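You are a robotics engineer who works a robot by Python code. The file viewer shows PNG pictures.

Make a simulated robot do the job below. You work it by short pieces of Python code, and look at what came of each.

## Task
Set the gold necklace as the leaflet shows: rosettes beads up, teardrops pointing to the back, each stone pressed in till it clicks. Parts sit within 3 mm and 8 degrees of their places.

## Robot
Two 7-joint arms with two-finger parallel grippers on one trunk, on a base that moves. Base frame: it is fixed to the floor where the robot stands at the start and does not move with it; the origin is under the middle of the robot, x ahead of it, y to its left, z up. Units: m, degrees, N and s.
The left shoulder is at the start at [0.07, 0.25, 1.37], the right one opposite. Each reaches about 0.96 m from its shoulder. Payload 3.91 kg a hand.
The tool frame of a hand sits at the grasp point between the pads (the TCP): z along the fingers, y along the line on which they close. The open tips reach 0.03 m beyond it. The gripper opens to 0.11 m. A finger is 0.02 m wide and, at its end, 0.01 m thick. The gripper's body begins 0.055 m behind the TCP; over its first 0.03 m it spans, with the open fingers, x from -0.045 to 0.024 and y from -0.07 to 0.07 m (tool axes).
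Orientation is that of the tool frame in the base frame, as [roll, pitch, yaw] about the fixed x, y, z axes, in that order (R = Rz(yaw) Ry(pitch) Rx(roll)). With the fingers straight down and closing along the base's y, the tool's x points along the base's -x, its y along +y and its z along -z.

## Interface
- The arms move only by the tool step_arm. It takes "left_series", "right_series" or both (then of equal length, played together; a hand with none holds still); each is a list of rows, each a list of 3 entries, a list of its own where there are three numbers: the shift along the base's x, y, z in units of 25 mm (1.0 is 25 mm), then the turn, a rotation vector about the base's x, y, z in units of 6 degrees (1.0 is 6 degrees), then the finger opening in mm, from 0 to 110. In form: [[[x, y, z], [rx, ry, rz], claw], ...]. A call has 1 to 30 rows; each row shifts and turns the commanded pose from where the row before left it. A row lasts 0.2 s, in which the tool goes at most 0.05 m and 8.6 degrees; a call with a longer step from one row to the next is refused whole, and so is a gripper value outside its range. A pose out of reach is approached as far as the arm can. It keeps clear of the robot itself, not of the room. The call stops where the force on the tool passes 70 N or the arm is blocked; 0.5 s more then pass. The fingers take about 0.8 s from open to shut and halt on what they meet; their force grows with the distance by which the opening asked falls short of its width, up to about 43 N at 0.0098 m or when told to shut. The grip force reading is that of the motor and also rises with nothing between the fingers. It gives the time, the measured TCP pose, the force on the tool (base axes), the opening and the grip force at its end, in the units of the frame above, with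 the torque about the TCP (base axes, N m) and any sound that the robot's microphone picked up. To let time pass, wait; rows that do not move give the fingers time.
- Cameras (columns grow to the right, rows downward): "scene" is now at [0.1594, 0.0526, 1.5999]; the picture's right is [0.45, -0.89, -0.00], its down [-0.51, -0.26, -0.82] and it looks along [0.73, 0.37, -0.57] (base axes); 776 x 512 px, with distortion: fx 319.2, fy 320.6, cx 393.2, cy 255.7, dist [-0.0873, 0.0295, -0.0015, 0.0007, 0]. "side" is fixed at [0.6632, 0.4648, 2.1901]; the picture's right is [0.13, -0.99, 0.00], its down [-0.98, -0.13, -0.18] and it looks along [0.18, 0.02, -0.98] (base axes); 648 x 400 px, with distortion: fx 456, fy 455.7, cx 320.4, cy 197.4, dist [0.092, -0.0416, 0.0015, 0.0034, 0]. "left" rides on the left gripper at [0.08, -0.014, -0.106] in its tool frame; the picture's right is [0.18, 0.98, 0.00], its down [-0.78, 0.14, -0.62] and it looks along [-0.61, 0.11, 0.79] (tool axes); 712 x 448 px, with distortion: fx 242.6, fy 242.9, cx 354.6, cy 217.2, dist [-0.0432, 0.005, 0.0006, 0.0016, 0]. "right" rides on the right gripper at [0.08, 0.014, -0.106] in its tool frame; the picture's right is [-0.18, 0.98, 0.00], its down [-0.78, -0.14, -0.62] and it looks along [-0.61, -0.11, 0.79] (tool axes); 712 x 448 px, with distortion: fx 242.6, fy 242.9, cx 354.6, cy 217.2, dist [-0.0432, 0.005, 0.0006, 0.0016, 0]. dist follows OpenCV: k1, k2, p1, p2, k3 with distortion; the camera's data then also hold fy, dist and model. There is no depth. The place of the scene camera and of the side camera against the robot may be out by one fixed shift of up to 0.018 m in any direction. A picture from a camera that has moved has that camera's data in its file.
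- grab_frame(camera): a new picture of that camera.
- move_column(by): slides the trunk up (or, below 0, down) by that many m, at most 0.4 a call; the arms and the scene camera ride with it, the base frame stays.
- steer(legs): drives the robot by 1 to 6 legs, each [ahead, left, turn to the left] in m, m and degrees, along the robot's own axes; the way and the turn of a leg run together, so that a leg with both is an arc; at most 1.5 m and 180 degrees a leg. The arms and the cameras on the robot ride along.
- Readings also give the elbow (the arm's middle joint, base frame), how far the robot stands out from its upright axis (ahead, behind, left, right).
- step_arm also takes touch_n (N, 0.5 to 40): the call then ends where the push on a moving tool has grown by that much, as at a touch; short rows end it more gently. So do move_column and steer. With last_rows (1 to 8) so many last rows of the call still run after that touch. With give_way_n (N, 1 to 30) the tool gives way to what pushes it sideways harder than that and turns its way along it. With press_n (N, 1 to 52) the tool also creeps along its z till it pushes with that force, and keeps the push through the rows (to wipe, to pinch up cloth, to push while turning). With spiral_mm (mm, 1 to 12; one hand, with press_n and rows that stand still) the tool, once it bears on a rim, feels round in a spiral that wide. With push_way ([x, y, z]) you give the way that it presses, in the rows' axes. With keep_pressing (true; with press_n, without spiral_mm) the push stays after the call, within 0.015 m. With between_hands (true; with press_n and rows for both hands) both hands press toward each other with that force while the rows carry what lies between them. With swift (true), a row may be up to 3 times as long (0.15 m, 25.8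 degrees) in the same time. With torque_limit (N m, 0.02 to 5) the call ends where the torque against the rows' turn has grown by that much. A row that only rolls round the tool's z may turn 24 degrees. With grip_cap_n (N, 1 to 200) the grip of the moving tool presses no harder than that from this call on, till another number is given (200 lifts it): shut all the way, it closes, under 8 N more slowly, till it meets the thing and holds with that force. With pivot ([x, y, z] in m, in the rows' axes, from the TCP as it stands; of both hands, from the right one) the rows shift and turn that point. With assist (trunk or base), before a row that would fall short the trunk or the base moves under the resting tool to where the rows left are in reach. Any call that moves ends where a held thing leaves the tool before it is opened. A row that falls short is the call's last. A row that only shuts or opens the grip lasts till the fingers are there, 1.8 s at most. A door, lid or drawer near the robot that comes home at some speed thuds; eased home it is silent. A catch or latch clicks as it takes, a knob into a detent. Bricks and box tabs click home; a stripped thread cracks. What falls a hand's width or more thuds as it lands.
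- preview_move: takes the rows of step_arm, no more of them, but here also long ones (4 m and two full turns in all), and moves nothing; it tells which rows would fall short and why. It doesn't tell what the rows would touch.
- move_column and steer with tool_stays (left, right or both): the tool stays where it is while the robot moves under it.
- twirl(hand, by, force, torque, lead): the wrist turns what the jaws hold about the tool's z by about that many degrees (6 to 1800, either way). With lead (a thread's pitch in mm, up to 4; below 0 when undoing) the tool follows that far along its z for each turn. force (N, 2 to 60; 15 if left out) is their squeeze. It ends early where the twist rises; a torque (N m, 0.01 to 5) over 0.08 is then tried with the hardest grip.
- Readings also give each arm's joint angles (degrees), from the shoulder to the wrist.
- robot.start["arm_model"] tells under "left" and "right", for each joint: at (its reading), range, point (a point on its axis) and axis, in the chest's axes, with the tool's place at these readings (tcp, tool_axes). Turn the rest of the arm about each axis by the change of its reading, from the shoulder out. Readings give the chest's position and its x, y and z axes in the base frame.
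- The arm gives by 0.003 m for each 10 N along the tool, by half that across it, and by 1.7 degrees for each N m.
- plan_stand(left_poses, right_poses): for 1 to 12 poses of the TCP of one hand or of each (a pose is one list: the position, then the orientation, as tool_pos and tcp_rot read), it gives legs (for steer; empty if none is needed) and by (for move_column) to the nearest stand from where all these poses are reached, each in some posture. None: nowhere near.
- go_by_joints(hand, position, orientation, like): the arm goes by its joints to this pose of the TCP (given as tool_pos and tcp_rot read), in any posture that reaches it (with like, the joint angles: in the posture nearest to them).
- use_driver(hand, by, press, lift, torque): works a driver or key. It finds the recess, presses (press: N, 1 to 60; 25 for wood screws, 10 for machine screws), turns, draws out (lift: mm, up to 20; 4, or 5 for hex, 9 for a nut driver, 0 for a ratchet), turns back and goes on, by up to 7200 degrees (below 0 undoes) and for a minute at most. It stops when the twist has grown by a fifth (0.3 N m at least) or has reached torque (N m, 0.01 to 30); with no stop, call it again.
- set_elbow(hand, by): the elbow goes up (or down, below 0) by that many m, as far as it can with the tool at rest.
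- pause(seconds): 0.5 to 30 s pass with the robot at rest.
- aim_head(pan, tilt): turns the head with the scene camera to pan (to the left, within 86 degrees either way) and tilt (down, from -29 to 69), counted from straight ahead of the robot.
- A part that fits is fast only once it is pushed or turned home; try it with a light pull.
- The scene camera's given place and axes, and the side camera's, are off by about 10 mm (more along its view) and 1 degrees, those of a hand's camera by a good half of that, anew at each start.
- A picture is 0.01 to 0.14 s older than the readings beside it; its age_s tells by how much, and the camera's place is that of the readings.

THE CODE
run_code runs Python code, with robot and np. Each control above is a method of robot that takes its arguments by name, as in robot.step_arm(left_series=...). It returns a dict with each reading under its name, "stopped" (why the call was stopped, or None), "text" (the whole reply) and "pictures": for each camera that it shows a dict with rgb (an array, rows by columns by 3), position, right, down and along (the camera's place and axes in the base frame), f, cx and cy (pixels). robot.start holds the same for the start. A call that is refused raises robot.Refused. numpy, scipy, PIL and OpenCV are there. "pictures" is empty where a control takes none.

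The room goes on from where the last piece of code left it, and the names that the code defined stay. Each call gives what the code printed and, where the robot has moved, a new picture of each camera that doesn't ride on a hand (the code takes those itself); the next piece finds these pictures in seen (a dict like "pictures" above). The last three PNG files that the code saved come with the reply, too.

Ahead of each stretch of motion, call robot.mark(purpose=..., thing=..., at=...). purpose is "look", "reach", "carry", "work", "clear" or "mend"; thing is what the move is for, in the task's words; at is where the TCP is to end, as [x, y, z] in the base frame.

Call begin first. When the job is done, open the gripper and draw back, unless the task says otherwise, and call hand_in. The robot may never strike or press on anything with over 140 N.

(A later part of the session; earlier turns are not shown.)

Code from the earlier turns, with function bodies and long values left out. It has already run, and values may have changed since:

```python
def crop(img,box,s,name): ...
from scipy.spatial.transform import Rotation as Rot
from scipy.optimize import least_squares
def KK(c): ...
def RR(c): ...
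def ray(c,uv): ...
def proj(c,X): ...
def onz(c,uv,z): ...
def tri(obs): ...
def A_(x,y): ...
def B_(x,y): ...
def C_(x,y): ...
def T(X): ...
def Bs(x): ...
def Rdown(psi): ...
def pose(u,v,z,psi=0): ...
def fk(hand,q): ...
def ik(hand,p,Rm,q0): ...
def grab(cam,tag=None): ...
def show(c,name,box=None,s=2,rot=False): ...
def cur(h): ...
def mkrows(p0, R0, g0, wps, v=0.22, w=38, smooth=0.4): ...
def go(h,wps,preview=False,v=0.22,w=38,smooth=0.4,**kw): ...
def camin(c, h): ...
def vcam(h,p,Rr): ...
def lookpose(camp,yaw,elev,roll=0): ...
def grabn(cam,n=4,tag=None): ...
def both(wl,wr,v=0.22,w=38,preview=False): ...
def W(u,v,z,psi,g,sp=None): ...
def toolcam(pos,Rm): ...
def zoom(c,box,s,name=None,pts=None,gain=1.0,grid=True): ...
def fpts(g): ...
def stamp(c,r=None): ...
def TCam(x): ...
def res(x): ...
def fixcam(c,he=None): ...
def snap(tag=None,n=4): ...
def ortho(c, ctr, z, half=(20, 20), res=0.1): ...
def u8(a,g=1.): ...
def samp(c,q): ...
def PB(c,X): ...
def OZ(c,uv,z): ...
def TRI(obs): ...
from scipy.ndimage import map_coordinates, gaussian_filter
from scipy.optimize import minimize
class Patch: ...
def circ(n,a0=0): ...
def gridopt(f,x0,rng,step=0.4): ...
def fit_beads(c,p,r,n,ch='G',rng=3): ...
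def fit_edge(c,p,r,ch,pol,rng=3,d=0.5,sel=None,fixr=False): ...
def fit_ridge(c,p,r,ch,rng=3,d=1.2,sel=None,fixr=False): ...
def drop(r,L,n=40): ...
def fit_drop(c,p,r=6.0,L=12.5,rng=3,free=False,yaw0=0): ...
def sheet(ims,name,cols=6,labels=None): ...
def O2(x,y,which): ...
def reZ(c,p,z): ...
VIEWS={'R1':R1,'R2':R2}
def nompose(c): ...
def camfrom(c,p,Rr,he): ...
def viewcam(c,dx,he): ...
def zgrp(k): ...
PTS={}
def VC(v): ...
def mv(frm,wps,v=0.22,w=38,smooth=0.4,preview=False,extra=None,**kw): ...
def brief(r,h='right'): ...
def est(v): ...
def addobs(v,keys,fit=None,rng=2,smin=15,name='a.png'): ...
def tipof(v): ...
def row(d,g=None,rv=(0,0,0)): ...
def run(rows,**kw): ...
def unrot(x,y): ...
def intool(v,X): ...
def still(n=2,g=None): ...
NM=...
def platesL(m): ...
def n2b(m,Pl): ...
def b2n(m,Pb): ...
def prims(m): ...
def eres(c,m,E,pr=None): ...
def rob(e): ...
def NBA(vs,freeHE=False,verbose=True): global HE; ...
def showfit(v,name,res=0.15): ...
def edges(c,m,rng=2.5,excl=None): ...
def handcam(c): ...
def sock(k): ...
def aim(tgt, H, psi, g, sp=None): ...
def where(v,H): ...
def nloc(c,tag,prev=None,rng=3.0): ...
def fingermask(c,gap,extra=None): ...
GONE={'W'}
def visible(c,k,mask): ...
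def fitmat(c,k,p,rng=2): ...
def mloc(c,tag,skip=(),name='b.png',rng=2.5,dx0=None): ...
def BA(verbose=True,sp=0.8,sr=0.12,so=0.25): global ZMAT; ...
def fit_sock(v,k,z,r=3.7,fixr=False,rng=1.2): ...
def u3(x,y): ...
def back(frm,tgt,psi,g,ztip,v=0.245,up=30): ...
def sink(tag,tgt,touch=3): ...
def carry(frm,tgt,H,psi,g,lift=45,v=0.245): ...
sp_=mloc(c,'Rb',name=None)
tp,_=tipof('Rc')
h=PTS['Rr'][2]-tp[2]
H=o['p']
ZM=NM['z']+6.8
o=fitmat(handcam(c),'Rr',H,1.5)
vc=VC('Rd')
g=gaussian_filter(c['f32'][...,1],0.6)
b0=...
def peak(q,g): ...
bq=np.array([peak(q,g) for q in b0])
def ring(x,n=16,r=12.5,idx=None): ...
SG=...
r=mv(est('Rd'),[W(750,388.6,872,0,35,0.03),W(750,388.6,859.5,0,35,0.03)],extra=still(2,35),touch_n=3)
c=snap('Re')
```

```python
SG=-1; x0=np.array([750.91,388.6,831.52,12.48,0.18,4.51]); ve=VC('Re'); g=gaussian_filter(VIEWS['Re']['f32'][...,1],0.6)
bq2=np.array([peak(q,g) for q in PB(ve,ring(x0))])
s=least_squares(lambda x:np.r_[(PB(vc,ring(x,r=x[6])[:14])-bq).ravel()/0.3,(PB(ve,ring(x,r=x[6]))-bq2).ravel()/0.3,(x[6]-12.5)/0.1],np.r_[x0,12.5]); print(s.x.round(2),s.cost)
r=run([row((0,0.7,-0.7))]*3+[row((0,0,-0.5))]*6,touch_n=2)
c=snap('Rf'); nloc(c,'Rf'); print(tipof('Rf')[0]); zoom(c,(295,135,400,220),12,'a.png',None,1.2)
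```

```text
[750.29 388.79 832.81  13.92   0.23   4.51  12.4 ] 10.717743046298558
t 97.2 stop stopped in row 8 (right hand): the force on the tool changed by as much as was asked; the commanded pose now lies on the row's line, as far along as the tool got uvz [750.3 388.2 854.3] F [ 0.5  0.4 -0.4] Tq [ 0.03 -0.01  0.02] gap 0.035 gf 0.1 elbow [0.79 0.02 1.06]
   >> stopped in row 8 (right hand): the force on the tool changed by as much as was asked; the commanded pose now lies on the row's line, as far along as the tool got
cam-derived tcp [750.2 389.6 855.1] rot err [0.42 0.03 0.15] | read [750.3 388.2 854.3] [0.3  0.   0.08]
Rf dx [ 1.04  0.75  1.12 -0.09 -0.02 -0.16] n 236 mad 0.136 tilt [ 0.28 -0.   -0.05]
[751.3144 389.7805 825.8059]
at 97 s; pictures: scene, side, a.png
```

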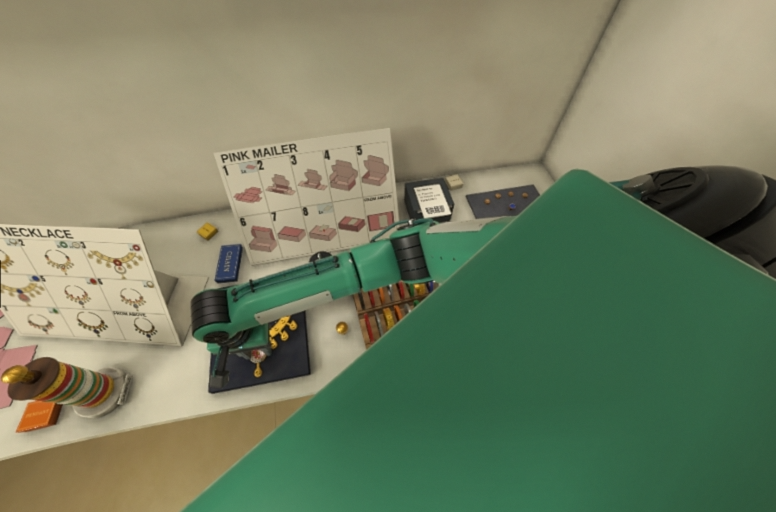

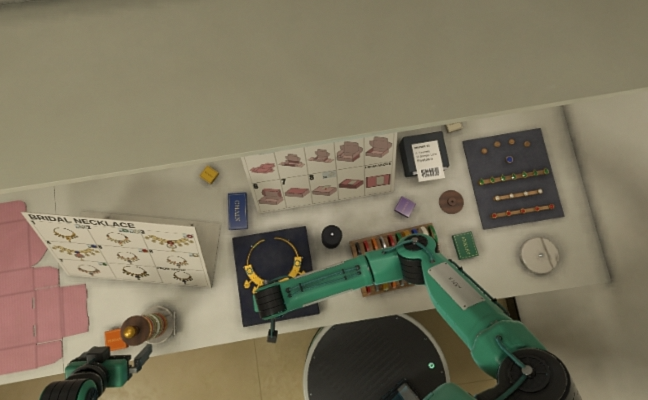

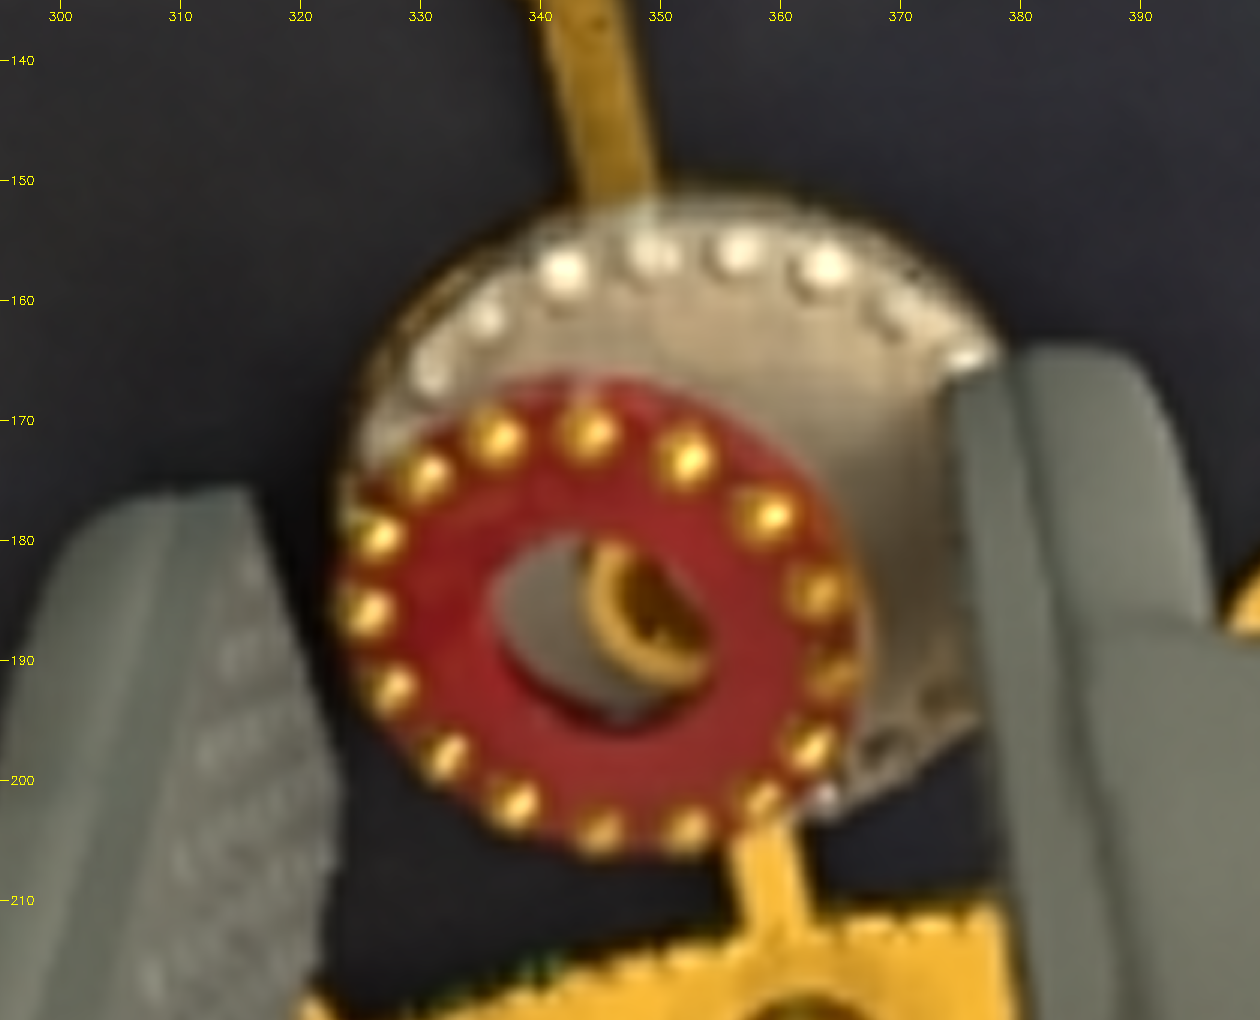

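```python
r=run([row((-0.5,0.5,0.9))]+[row((-0.07,0.95,0))]*7+still(2),touch_n=3)
c=snap('Rg'); nloc(c,'Rg'); print(tipof('Rg')[0]); zoom(c,(295,135,400,220),12,'a.png',None,1.2)
```

```text
t 99.4 stop None uvz [749.5 394.1 857.3] F [0.2 0.4 0. ] Tq [-0.   -0.01  0.  ] gap 0.035 gf 0.0 elbow [0.79 0.02 1.06]
cam-derived tcp [749.  395.8 854.9] rot err [ 0.32 -0.09  0.17] | read [749.5 394.1 857.3] [0.3  0.   0.08]
Rg dx [ 1.01  0.66  0.02 -0.05  0.02 -0.19] n 211 mad 0.144 tilt [ 0.26 -0.03 -0.06]
[750.2942 395.7433 826.1423]
at 100 s; pictures: scene, side, a.png
```

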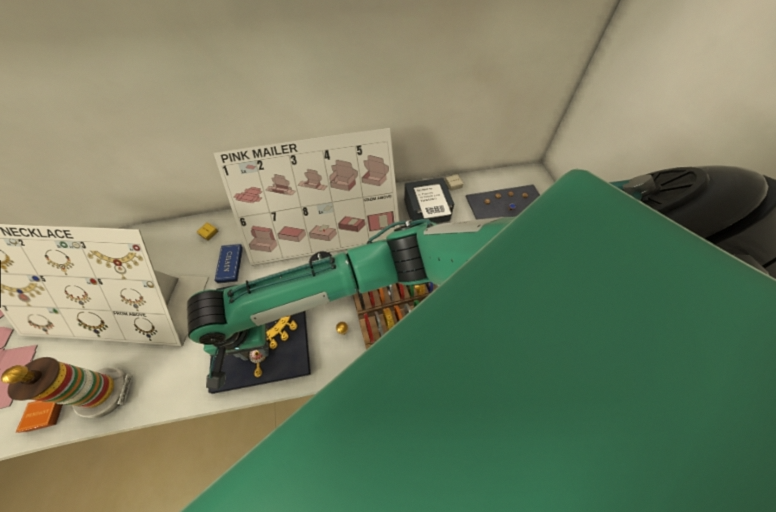

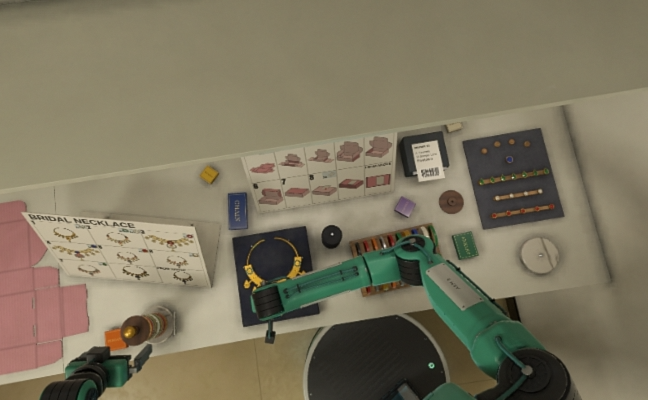

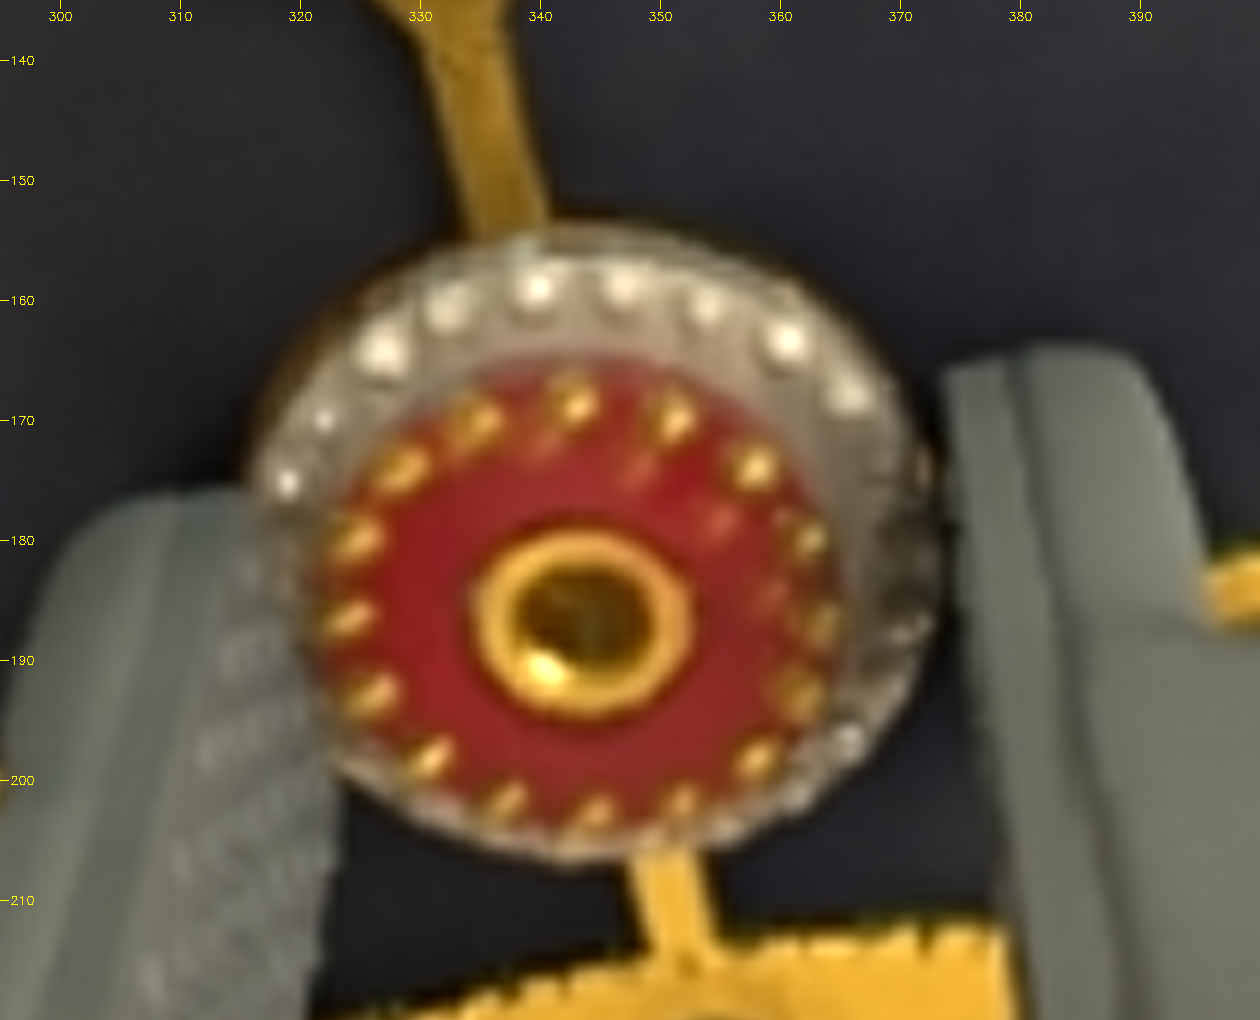

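```python
vg=VC('Rg'); o=fit_beads(vg,np.r_[sock('M'),829.],12.4,16,'G',1.5); print(o['p'],o['r'],o['s'])
g=gaussian_filter(VIEWS['Rg']['f32'][...,1],0.6); x0=np.r_[o['p'],0,0,0.]
x0[5]=max(np.linspace(0,np.pi/8,16),key=lambda a:map_coordinates(g,PB(vg,ring(np.r_[x0[:5],a]))[:,::-1].T,order=1).mean())
bq3=np.array([peak(q,g) for q in PB(vg,ring(x0,r=12.4))]); s=least_squares(lambda x:np.r_[(PB(vg,ring(x,r=12.4))-bq3).ravel()/0.3,(x[2]-829)/1.5],x0); print(s.x.round(2))
assert abs(s.x[3])<5 and abs(s.x[4])<5
robot.mark(purpose="reach",thing="blue stone",at=list(Bs(np.r_[PTS['B'][:2],846]/1000)))
r=back(est('Rg'),PTS['B'],0,31,829)
c=snap('Ba'); sp_=mloc(c,'Ba'); print(tipof('Ba')[0],sp_.get('B')); zoom(c,(200,60,480,260),5,'a.png',gain=1.3)
```

```text
[750.2434 393.682  829.    ] 12.580530557988672 101.20004272460938
[749.29 393.93 830.67   1.89  -0.8    0.22]
t 106.0 stop None uvz [1049.7 -357.7  858.2] F [ 0.2 -0.3  1. ] Tq [-0.01  0.   -0.02] gap 0.0312 gf 0.0 elbow [ 0.77 -0.39  1.3 ]
cam-derived tcp [1049.8 -355.6  858.6] rot err [0.06 0.02 0.13] | read [1049.7 -357.7  858.2] [0.1  0.   0.08]
Ba dx [-0.26 -0.92 -0.45 -0.12 -0.03  0.02] tilt [-0.04 -0.02  0.12] {'B': [-0.2, 0.0], 't1': [0.0, 0.1], 't3': [0.0, -0.1], 't4': [0.0, -0.1], 't5': [-0.0, -0.0], 't6': [-0.0, 0.1], 't2': [0.0, 0.1], 't7': [0.0, 0.0]}
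[1049.5181 -357.5925  827.9321] [1048.9458 -358.0325  820.565 ]
at 106 s; pictures: scene, side, b.png, a.png
```

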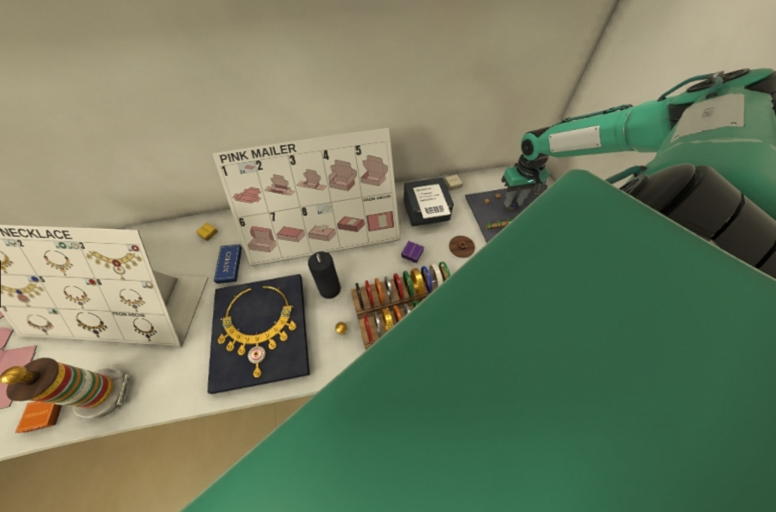

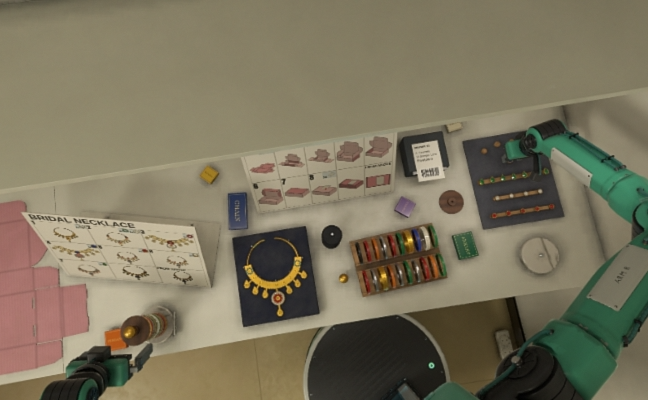

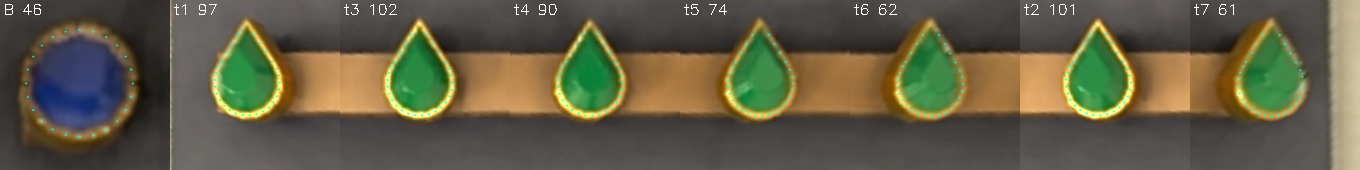

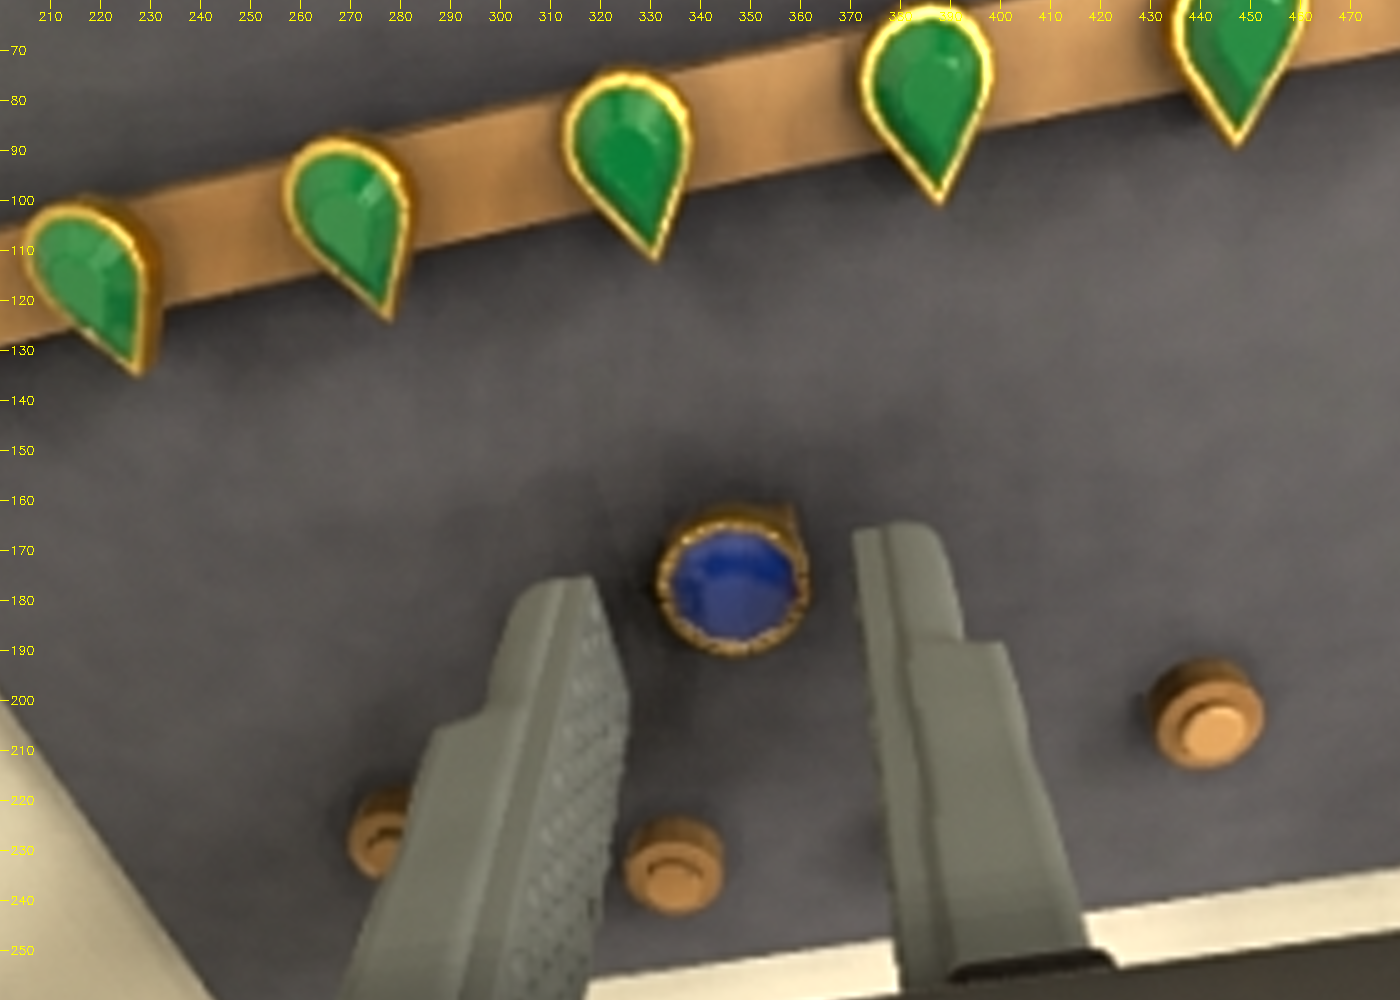

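```python
BA()
ims=[]
for v,k,r_ in (('G1a','B',10.3),('Ra','t5',7.0),('G2a','r4',7.5),('G2a','p3',6.8)):
    c=VC(v); p=PTS[k]; q=PB(c,p)[0]; w=30
    pts=np.vstack([PB(c,np.c_[p[:2]+r_*circ(32),np.full(32,z)]) for z in (p[2],p[2]-5)])
    ims.append(zoom(c,(int(q[0])-w,int(q[1])-w,int(q[0])+w,int(q[1])+w),12,None,pts,1.7,False))
sheet(ims,'a.png',2)
```

```text
{'B': 820.8, 'Rr': 811.4, 'W': 809.2, 'g': 811.6, 'p': 821.1, 'r': 821.4, 't': 820.6} mat 807.6 rms 0.07
at 106 s; pictures: a.png
```

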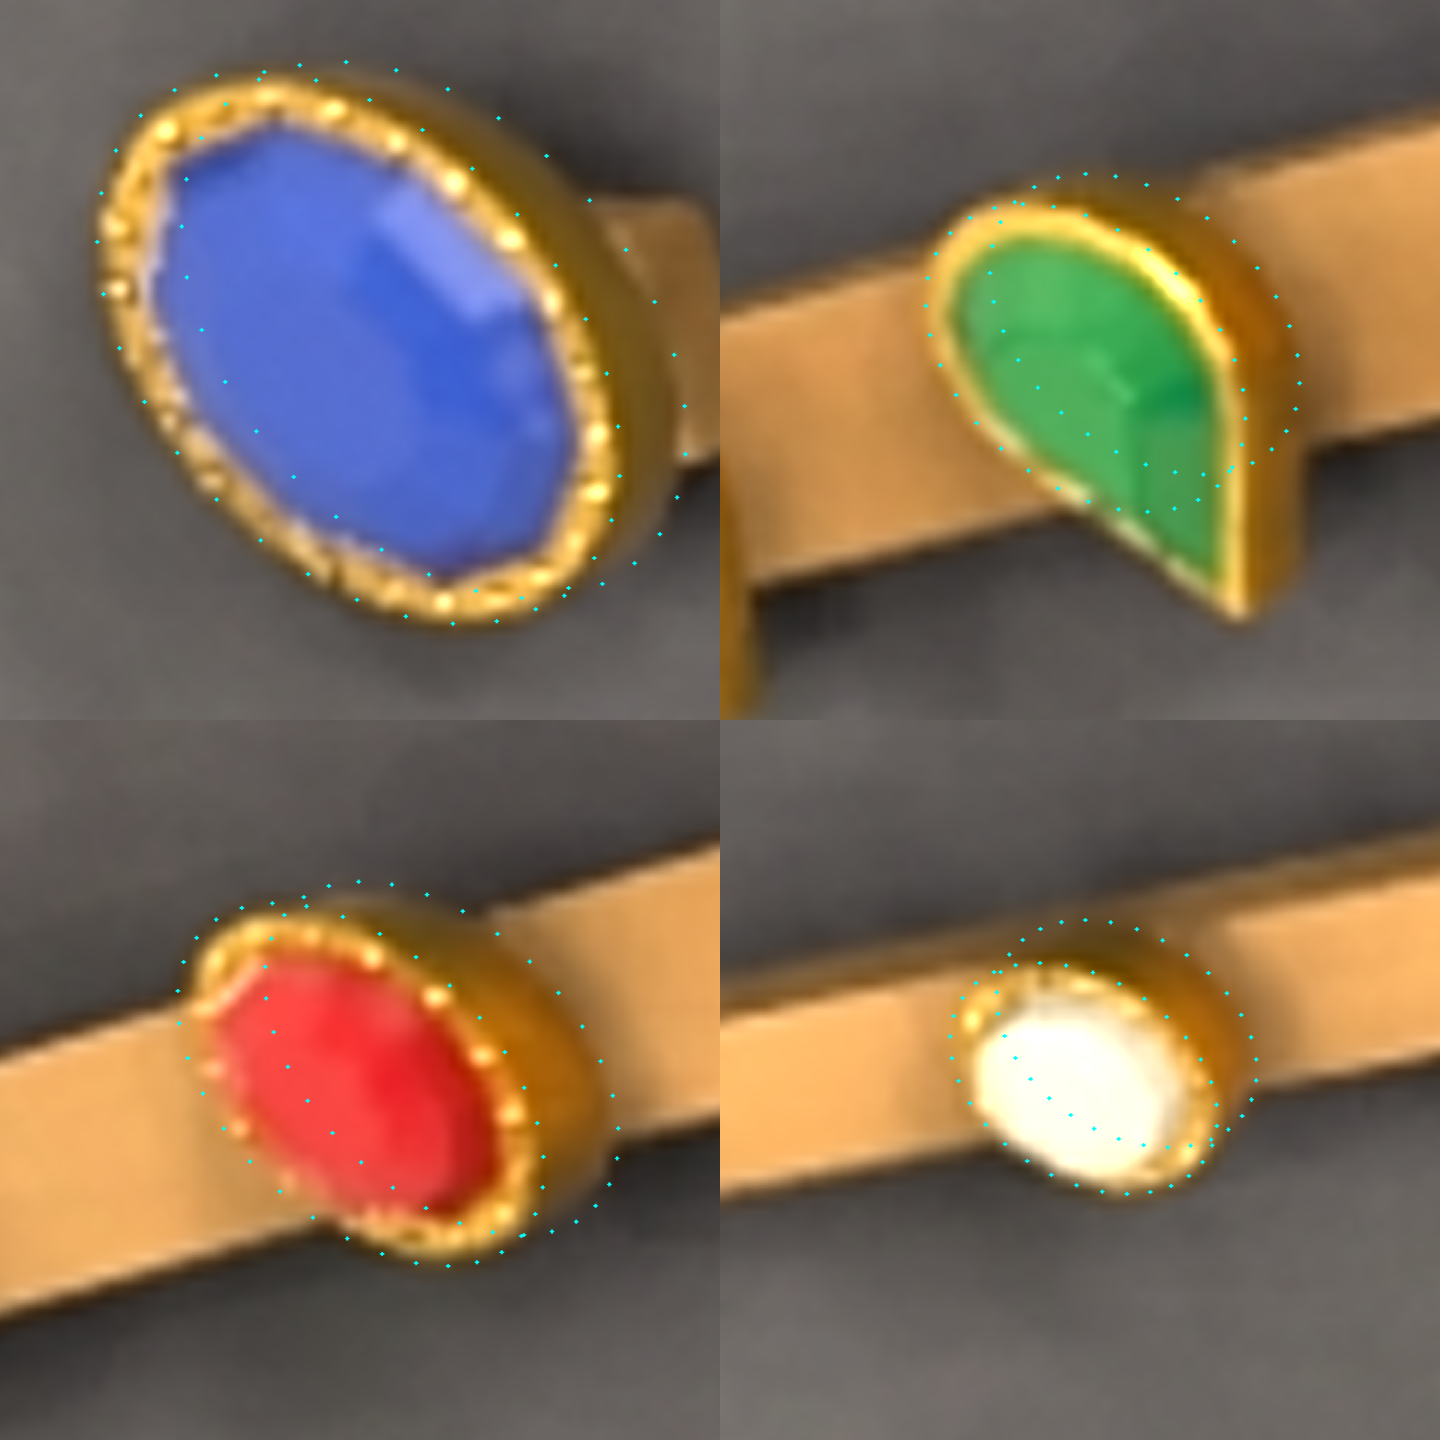

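```python
r=sink('Ba',np.r_[PTS['B'][:2]-[0.4,0],816.3])
c=snap('Bb'); sp_=mloc(c,'Bb',name=None); tp=tipof('Bb')[0]; print(tp,sp_.get('B'),PTS['B'])
assert r['stopped'] is None and 815.5<tp[2]<817.2
r=run([row((0,0,0),26),row((0,0,0),8),row((0,0,0),8),row((0,0,0),8)],grip_cap_n=30)
c=snap('Bc'); GONE.add('B'); mloc(c,'Bc',name=None); tp,_=tipof('Bc'); h=PTS['B'][2]-tp[2]
o=fitmat(handcam(c),'B',np.array([0,0,h]),1.5); H=o['p']; print(tp,H,o['r'],o['s']); zoom(c,(310,150,385,215),12,'a.png',None,1.8); sheet([o['im']],'b.png')
```

```text
sink [ -0.9   -0.43 -11.76]
t 107.6 stop None uvz [1047.6 -357.6  846.9] F [-0.  -0.4 -0.6] Tq [ 0.02 -0.02  0.  ] gap 0.0312 gf 0.0 elbow [ 0.78 -0.39  1.29]
cam-derived tcp [1047.9 -357.   846.7] rot err [ 0.1  -0.03  0.13] | read [1047.6 -357.6  846.9] [0.1  0.   0.08]
Bb dx [-0.51 -0.26 -0.49 -0.06 -0.03  0.02] tilt [ 0.04 -0.05  0.13] {'B': [-0.2, -0.0], 't1': [-0.0, 0.0], 't3': [0.1, -0.0], 't4': [0.1, -0.0], 't5': [-0.0, -0.0], 't6': [-0.0, 0.0], 't2': [0.0, 0.0], 't7': [0.0, 0.0]}
[1047.23   -357.512   816.3214] [1048.8763 -357.9506  820.8362] [1049.0457 -357.932   820.8362]
t 109.2 stop None uvz [1047.9 -357.7  847.2] F [ 0.8 -1.7  0.1] Tq [-0.04 -0.05  0.03] gap 0.0181 gf 26.0 elbow [ 0.78 -0.39  1.29]
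cam-derived tcp [1047.3 -355.9  846.8] rot err [-0.    0.15  0.15] | read [1047.9 -357.7  847.2] [-0.1   0.1  -0.02]
Bc dx [-0.01 -0.69 -0.61 -0.01 -0.01  0.05] tilt [-0.06  0.12  0.12] {'t1': [0.0, -0.0], 't3': [0.1, -0.0], 't4': [0.0, -0.0], 't5': [-0.0, 0.0], 't6': [-0.0, 0.0], 't2': [-0.0, 0.0], 't7': [0.0, -0.0]}
[1047.5007 -357.5137  816.3922] [1.1656 0.1782 4.444 ] 9.053263792536551 29.319963455200195
at 109 s; pictures: scene, side, a.png, b.png
```

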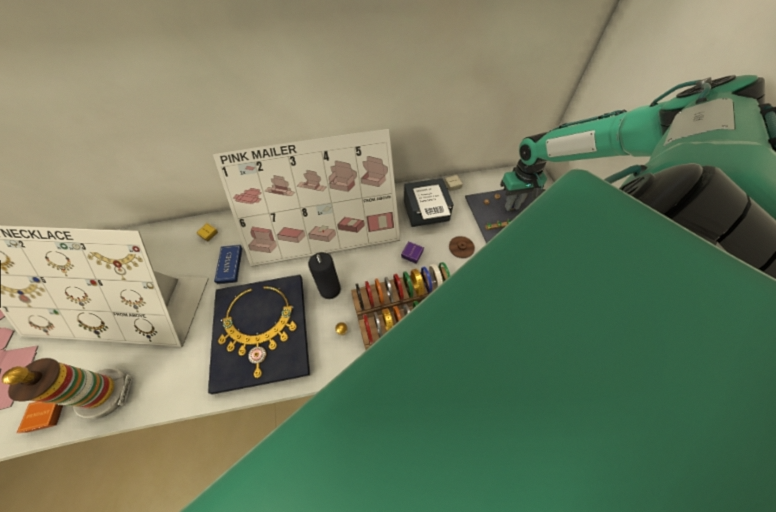

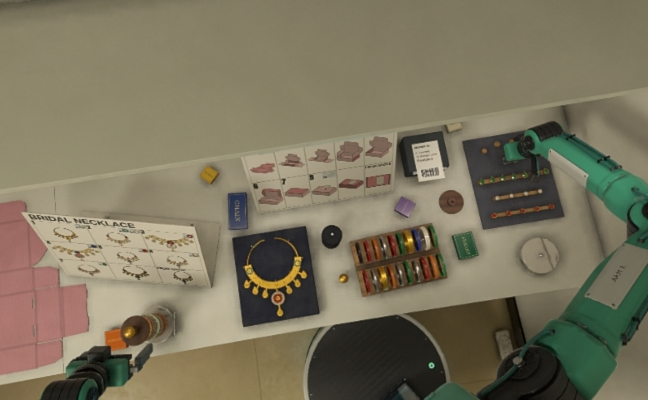

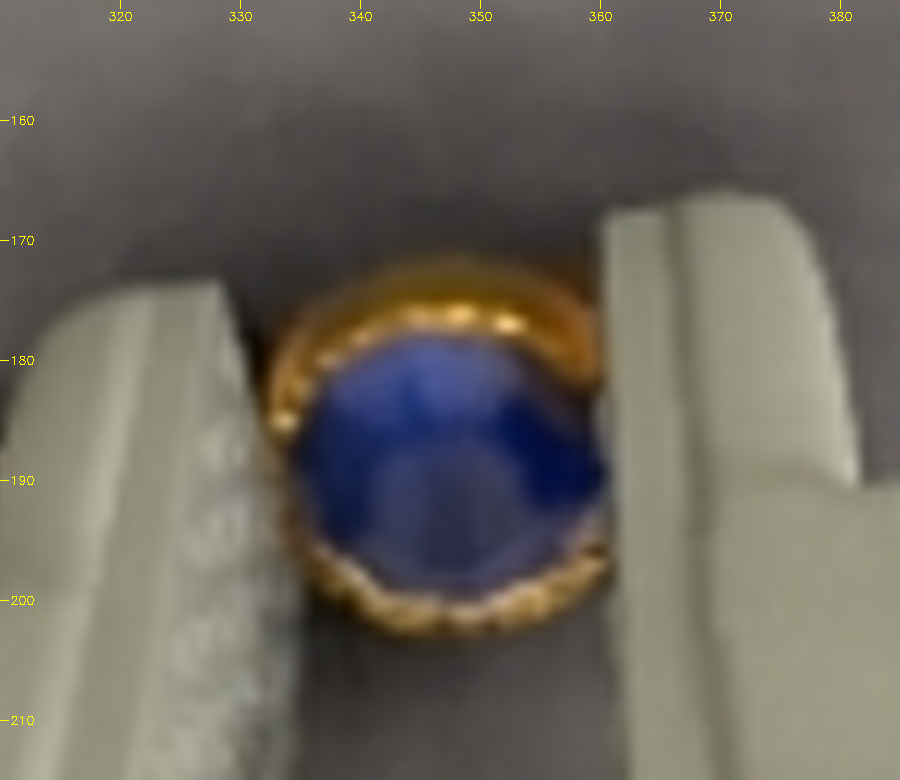

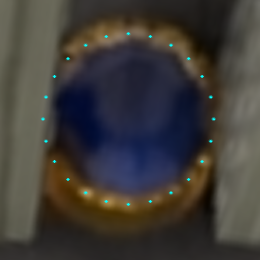

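```python
RIM={'B':(9.2,'R'),'r':(6.2,'G'),'p':(5.7,'gold')}
def inhand(c,kind,H0):
    hc=handcam(c)
    if kind=='t': return fit_drop(hc,np.array(H0),rng=1.2)
    r_,ch=RIM[kind]; return fit_ridge(hc,np.array(H0),r_,ch,1.2,sel=lambda D:np.abs(D[:,1])<0.8,fixr=True)
o=inhand(c,'B',H); H=o['p']; print(H)
robot.mark(purpose="carry",thing="blue stone",at=list(Bs(np.r_[sock('M'),860]/1000)))
r=carry(est('Bc'),np.r_[sock('M'),ZM+14.5],H,0,8)
c=snap('Bd'); nloc(c,'Bd'); o=inhand(c,'B',H); print(o['p'],o['s']); print(where('Bd',o['p']),sock('M')); zoom(c,(295,135,400,220),12,'a.png',None,1.3); sheet([o['im']],'b.png')
```

```text
[ 1.2246 -0.0943  4.444 ]
t 115.5 stop None uvz [747.8 393.  869.1] F [-0.  -0.8 -0.2] Tq [-0.02  0.03 -0.01] gap 0.0181 gf 25.5 elbow [0.8  0.02 1.08]
cam-derived tcp [747.9 394.1 869.7] rot err [-0.   -0.01  0.07] | read [747.8 393.  869.1] [-0.1  -0.1  -0.02]
Bd dx [ 1.22  0.31  0.31 -0.05 -0.02 -0.17] n 271 mad 0.127 tilt [-0.1  -0.07 -0.14]
[ 1.1277 -0.1027  4.444 ] 49.827667236328125
[750.2529 393.718  844.1632] [749.9448 393.6037]
at 116 s; pictures: scene, side, a.png, b.png
```

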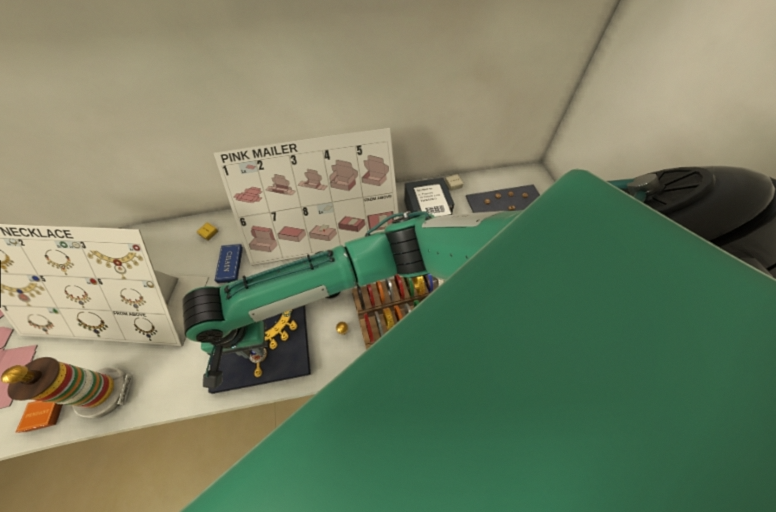

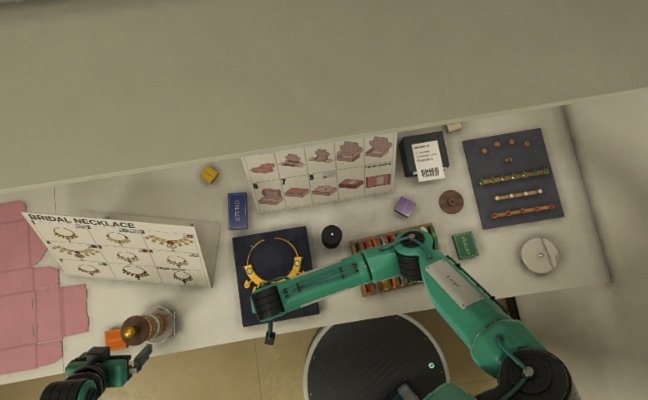

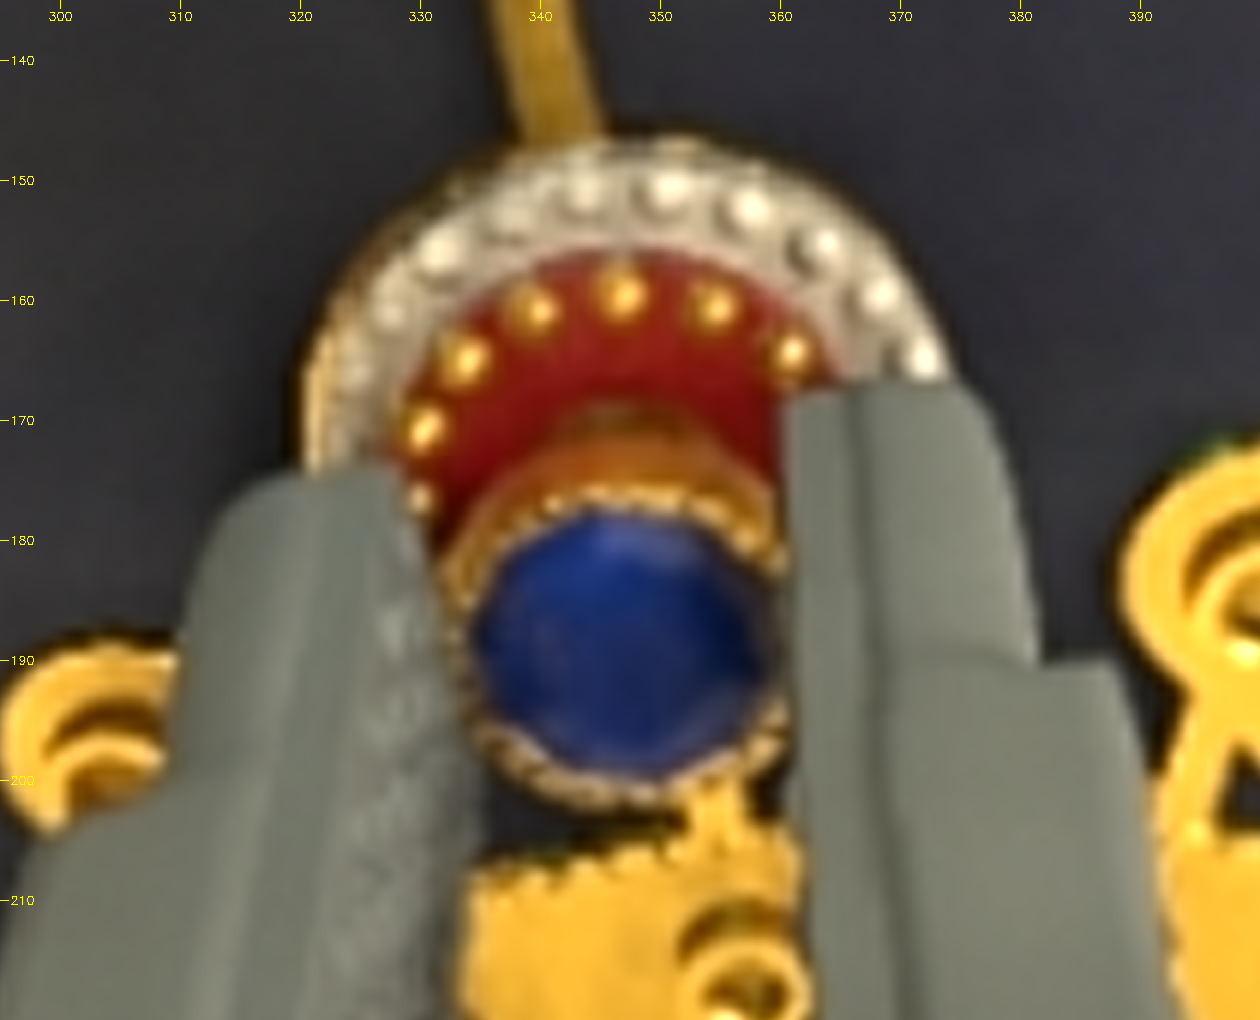

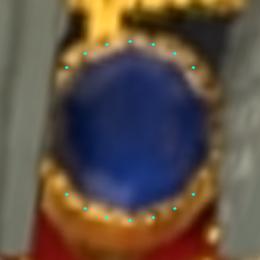

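```python
H=o['p'].copy(); d=sock('M')-where('Bd',H)[:2]-[0.3,0]
r=run([row((d[0],d[1],-1))]+[row((0,0,-1.0))]*11,touch_n=3.5)
c=snap('Be'); nloc(c,'Be'); o=inhand(c,'B',H); print(o['p'],o['s']); print(where('Be',o['p']),sock('M'),ZM+5); zoom(c,(295,135,400,220),12,'a.png',None,1.3)
```

```text
t 117.8 stop stopped in row 9 (right hand): the force on the tool changed by as much as was asked; the commanded pose now lies on the row's line, as far along as the tool got uvz [746.5 394.  864. ] F [ 0.1 -0.7  0. ] Tq [0.02 0.   0.01] gap 0.0181 gf 25.3 elbow [0.8  0.02 1.07]
   >> stopped in row 9 (right hand): the force on the tool changed by as much as was asked; the commanded pose now lies on the row's line, as far along as the tool got
cam-derived tcp [748.1 394.9 863.2] rot err [-0.05 -0.    0.03] | read [746.5 394.  864. ] [-0.1  -0.1  -0.02]
Be dx [ 1.44 -0.55  0.14 -0.04  0.02 -0.06] n 247 mad 0.112 tilt [-0.12 -0.03 -0.05]
[ 1.066  -0.3876  4.444 ] 46.275081634521484
[749.8385 393.4504 838.189 ] [749.9448 393.6037] 834.4156149541307
at 118 s; pictures: scene, side, a.png
```

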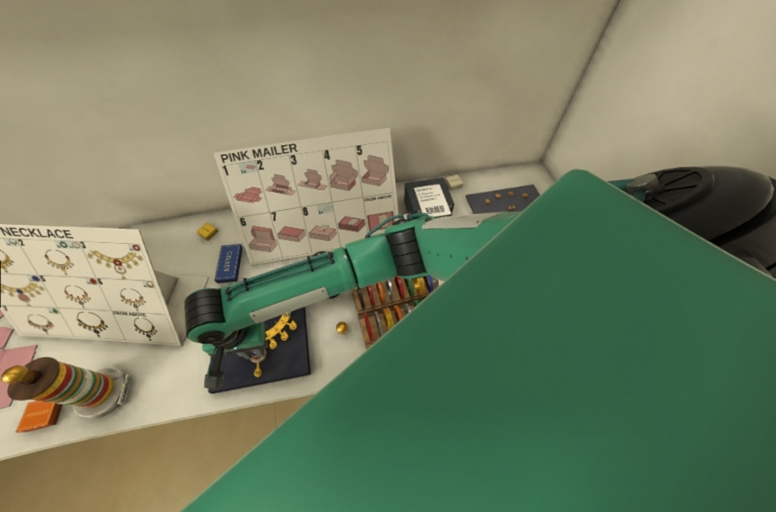

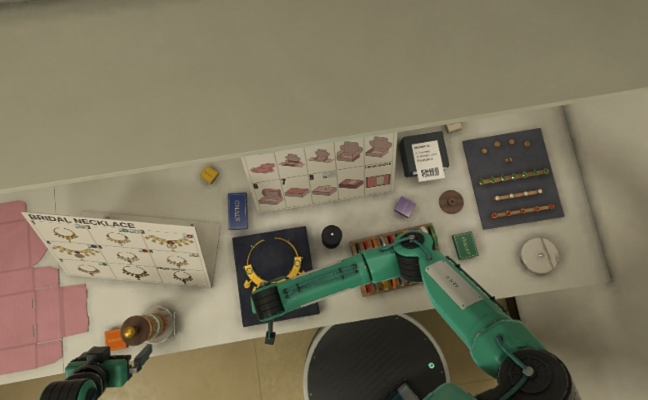

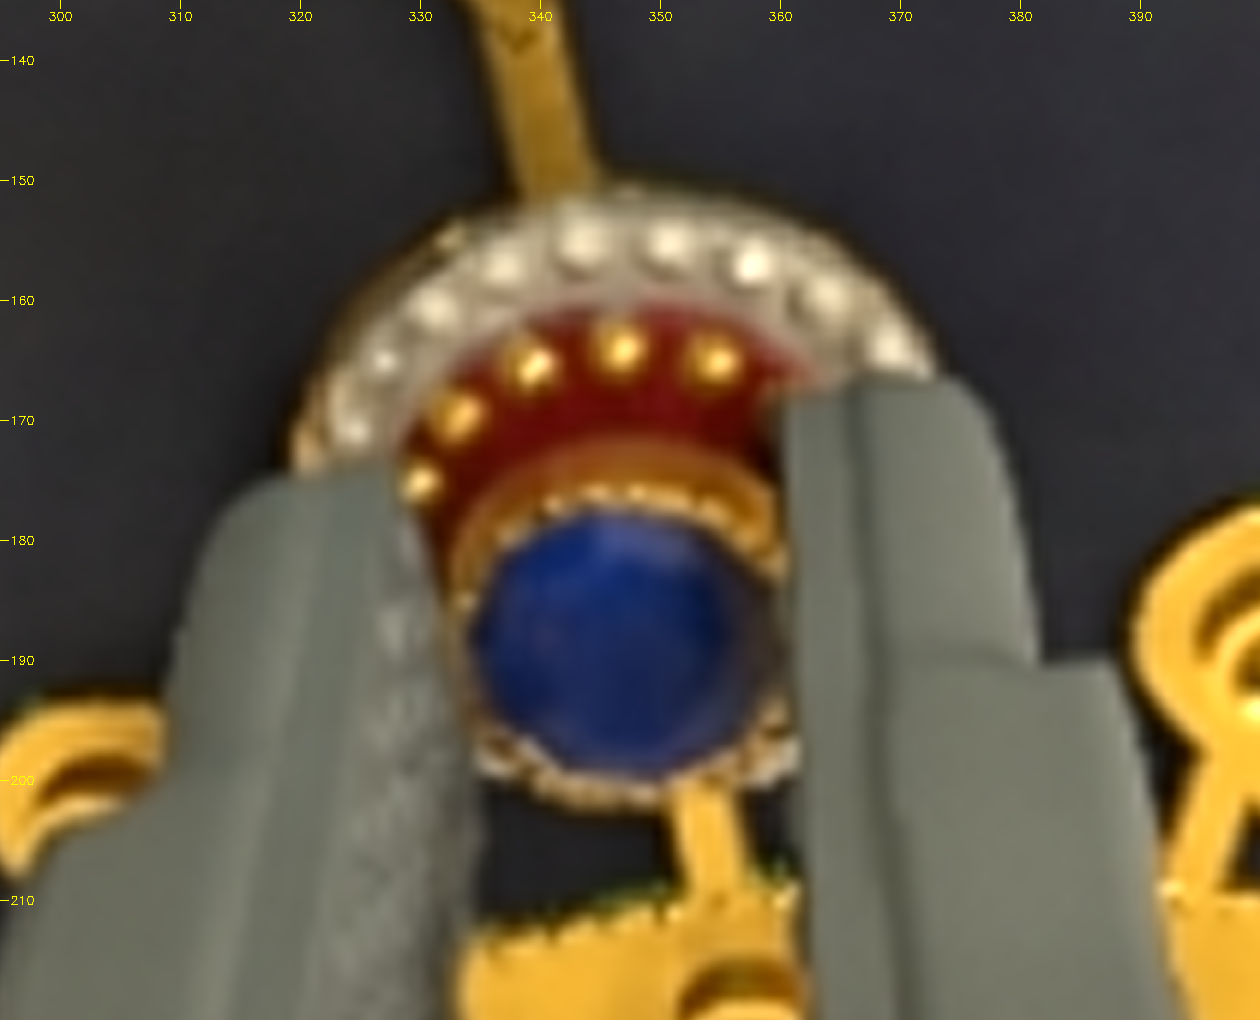

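```python
robot.mark(purpose="work",thing="blue stone",at=list(Bs(np.r_[sock('M'),860]/1000)))
r=run([row((0,0,-0.8))]*11+still(1),touch_n=15)
c=snap('Bf'); nloc(c,'Bf'); o=inhand(c,'B',H); print(o['p'],o['s']); print(where('Bf',o['p']),sock('M'),ZM+5); zoom(c,(295,135,400,220),12,'a.png',None,1.3)
```

```text
t 120.5 stop None uvz [747.9 392.7 859.4] F [-1.2 -3.6 13.7] Tq [-0.14 -0.01  0.01] gap 0.0185 gf 27.0 elbow [0.8  0.02 1.07]
   >> heard: snap
cam-derived tcp [748.  395.  859.9] rot err [ 0.02 -0.06  0.1 ] | read [747.9 392.7 859.4] [-0.2  -0.2  -0.02]
Bf dx [ 0.57 -0.15  0.92 -0.01 -0.01 -0.34] n 247 mad 0.109 tilt [-0.1  -0.14 -0.29]
[ 1.7386 -0.2042  4.444 ] 44.61345672607422
[750.3218 393.4468 835.0091] [749.9448 393.6037] 834.4156149541307
at 120 s; pictures: scene, side, a.png
```

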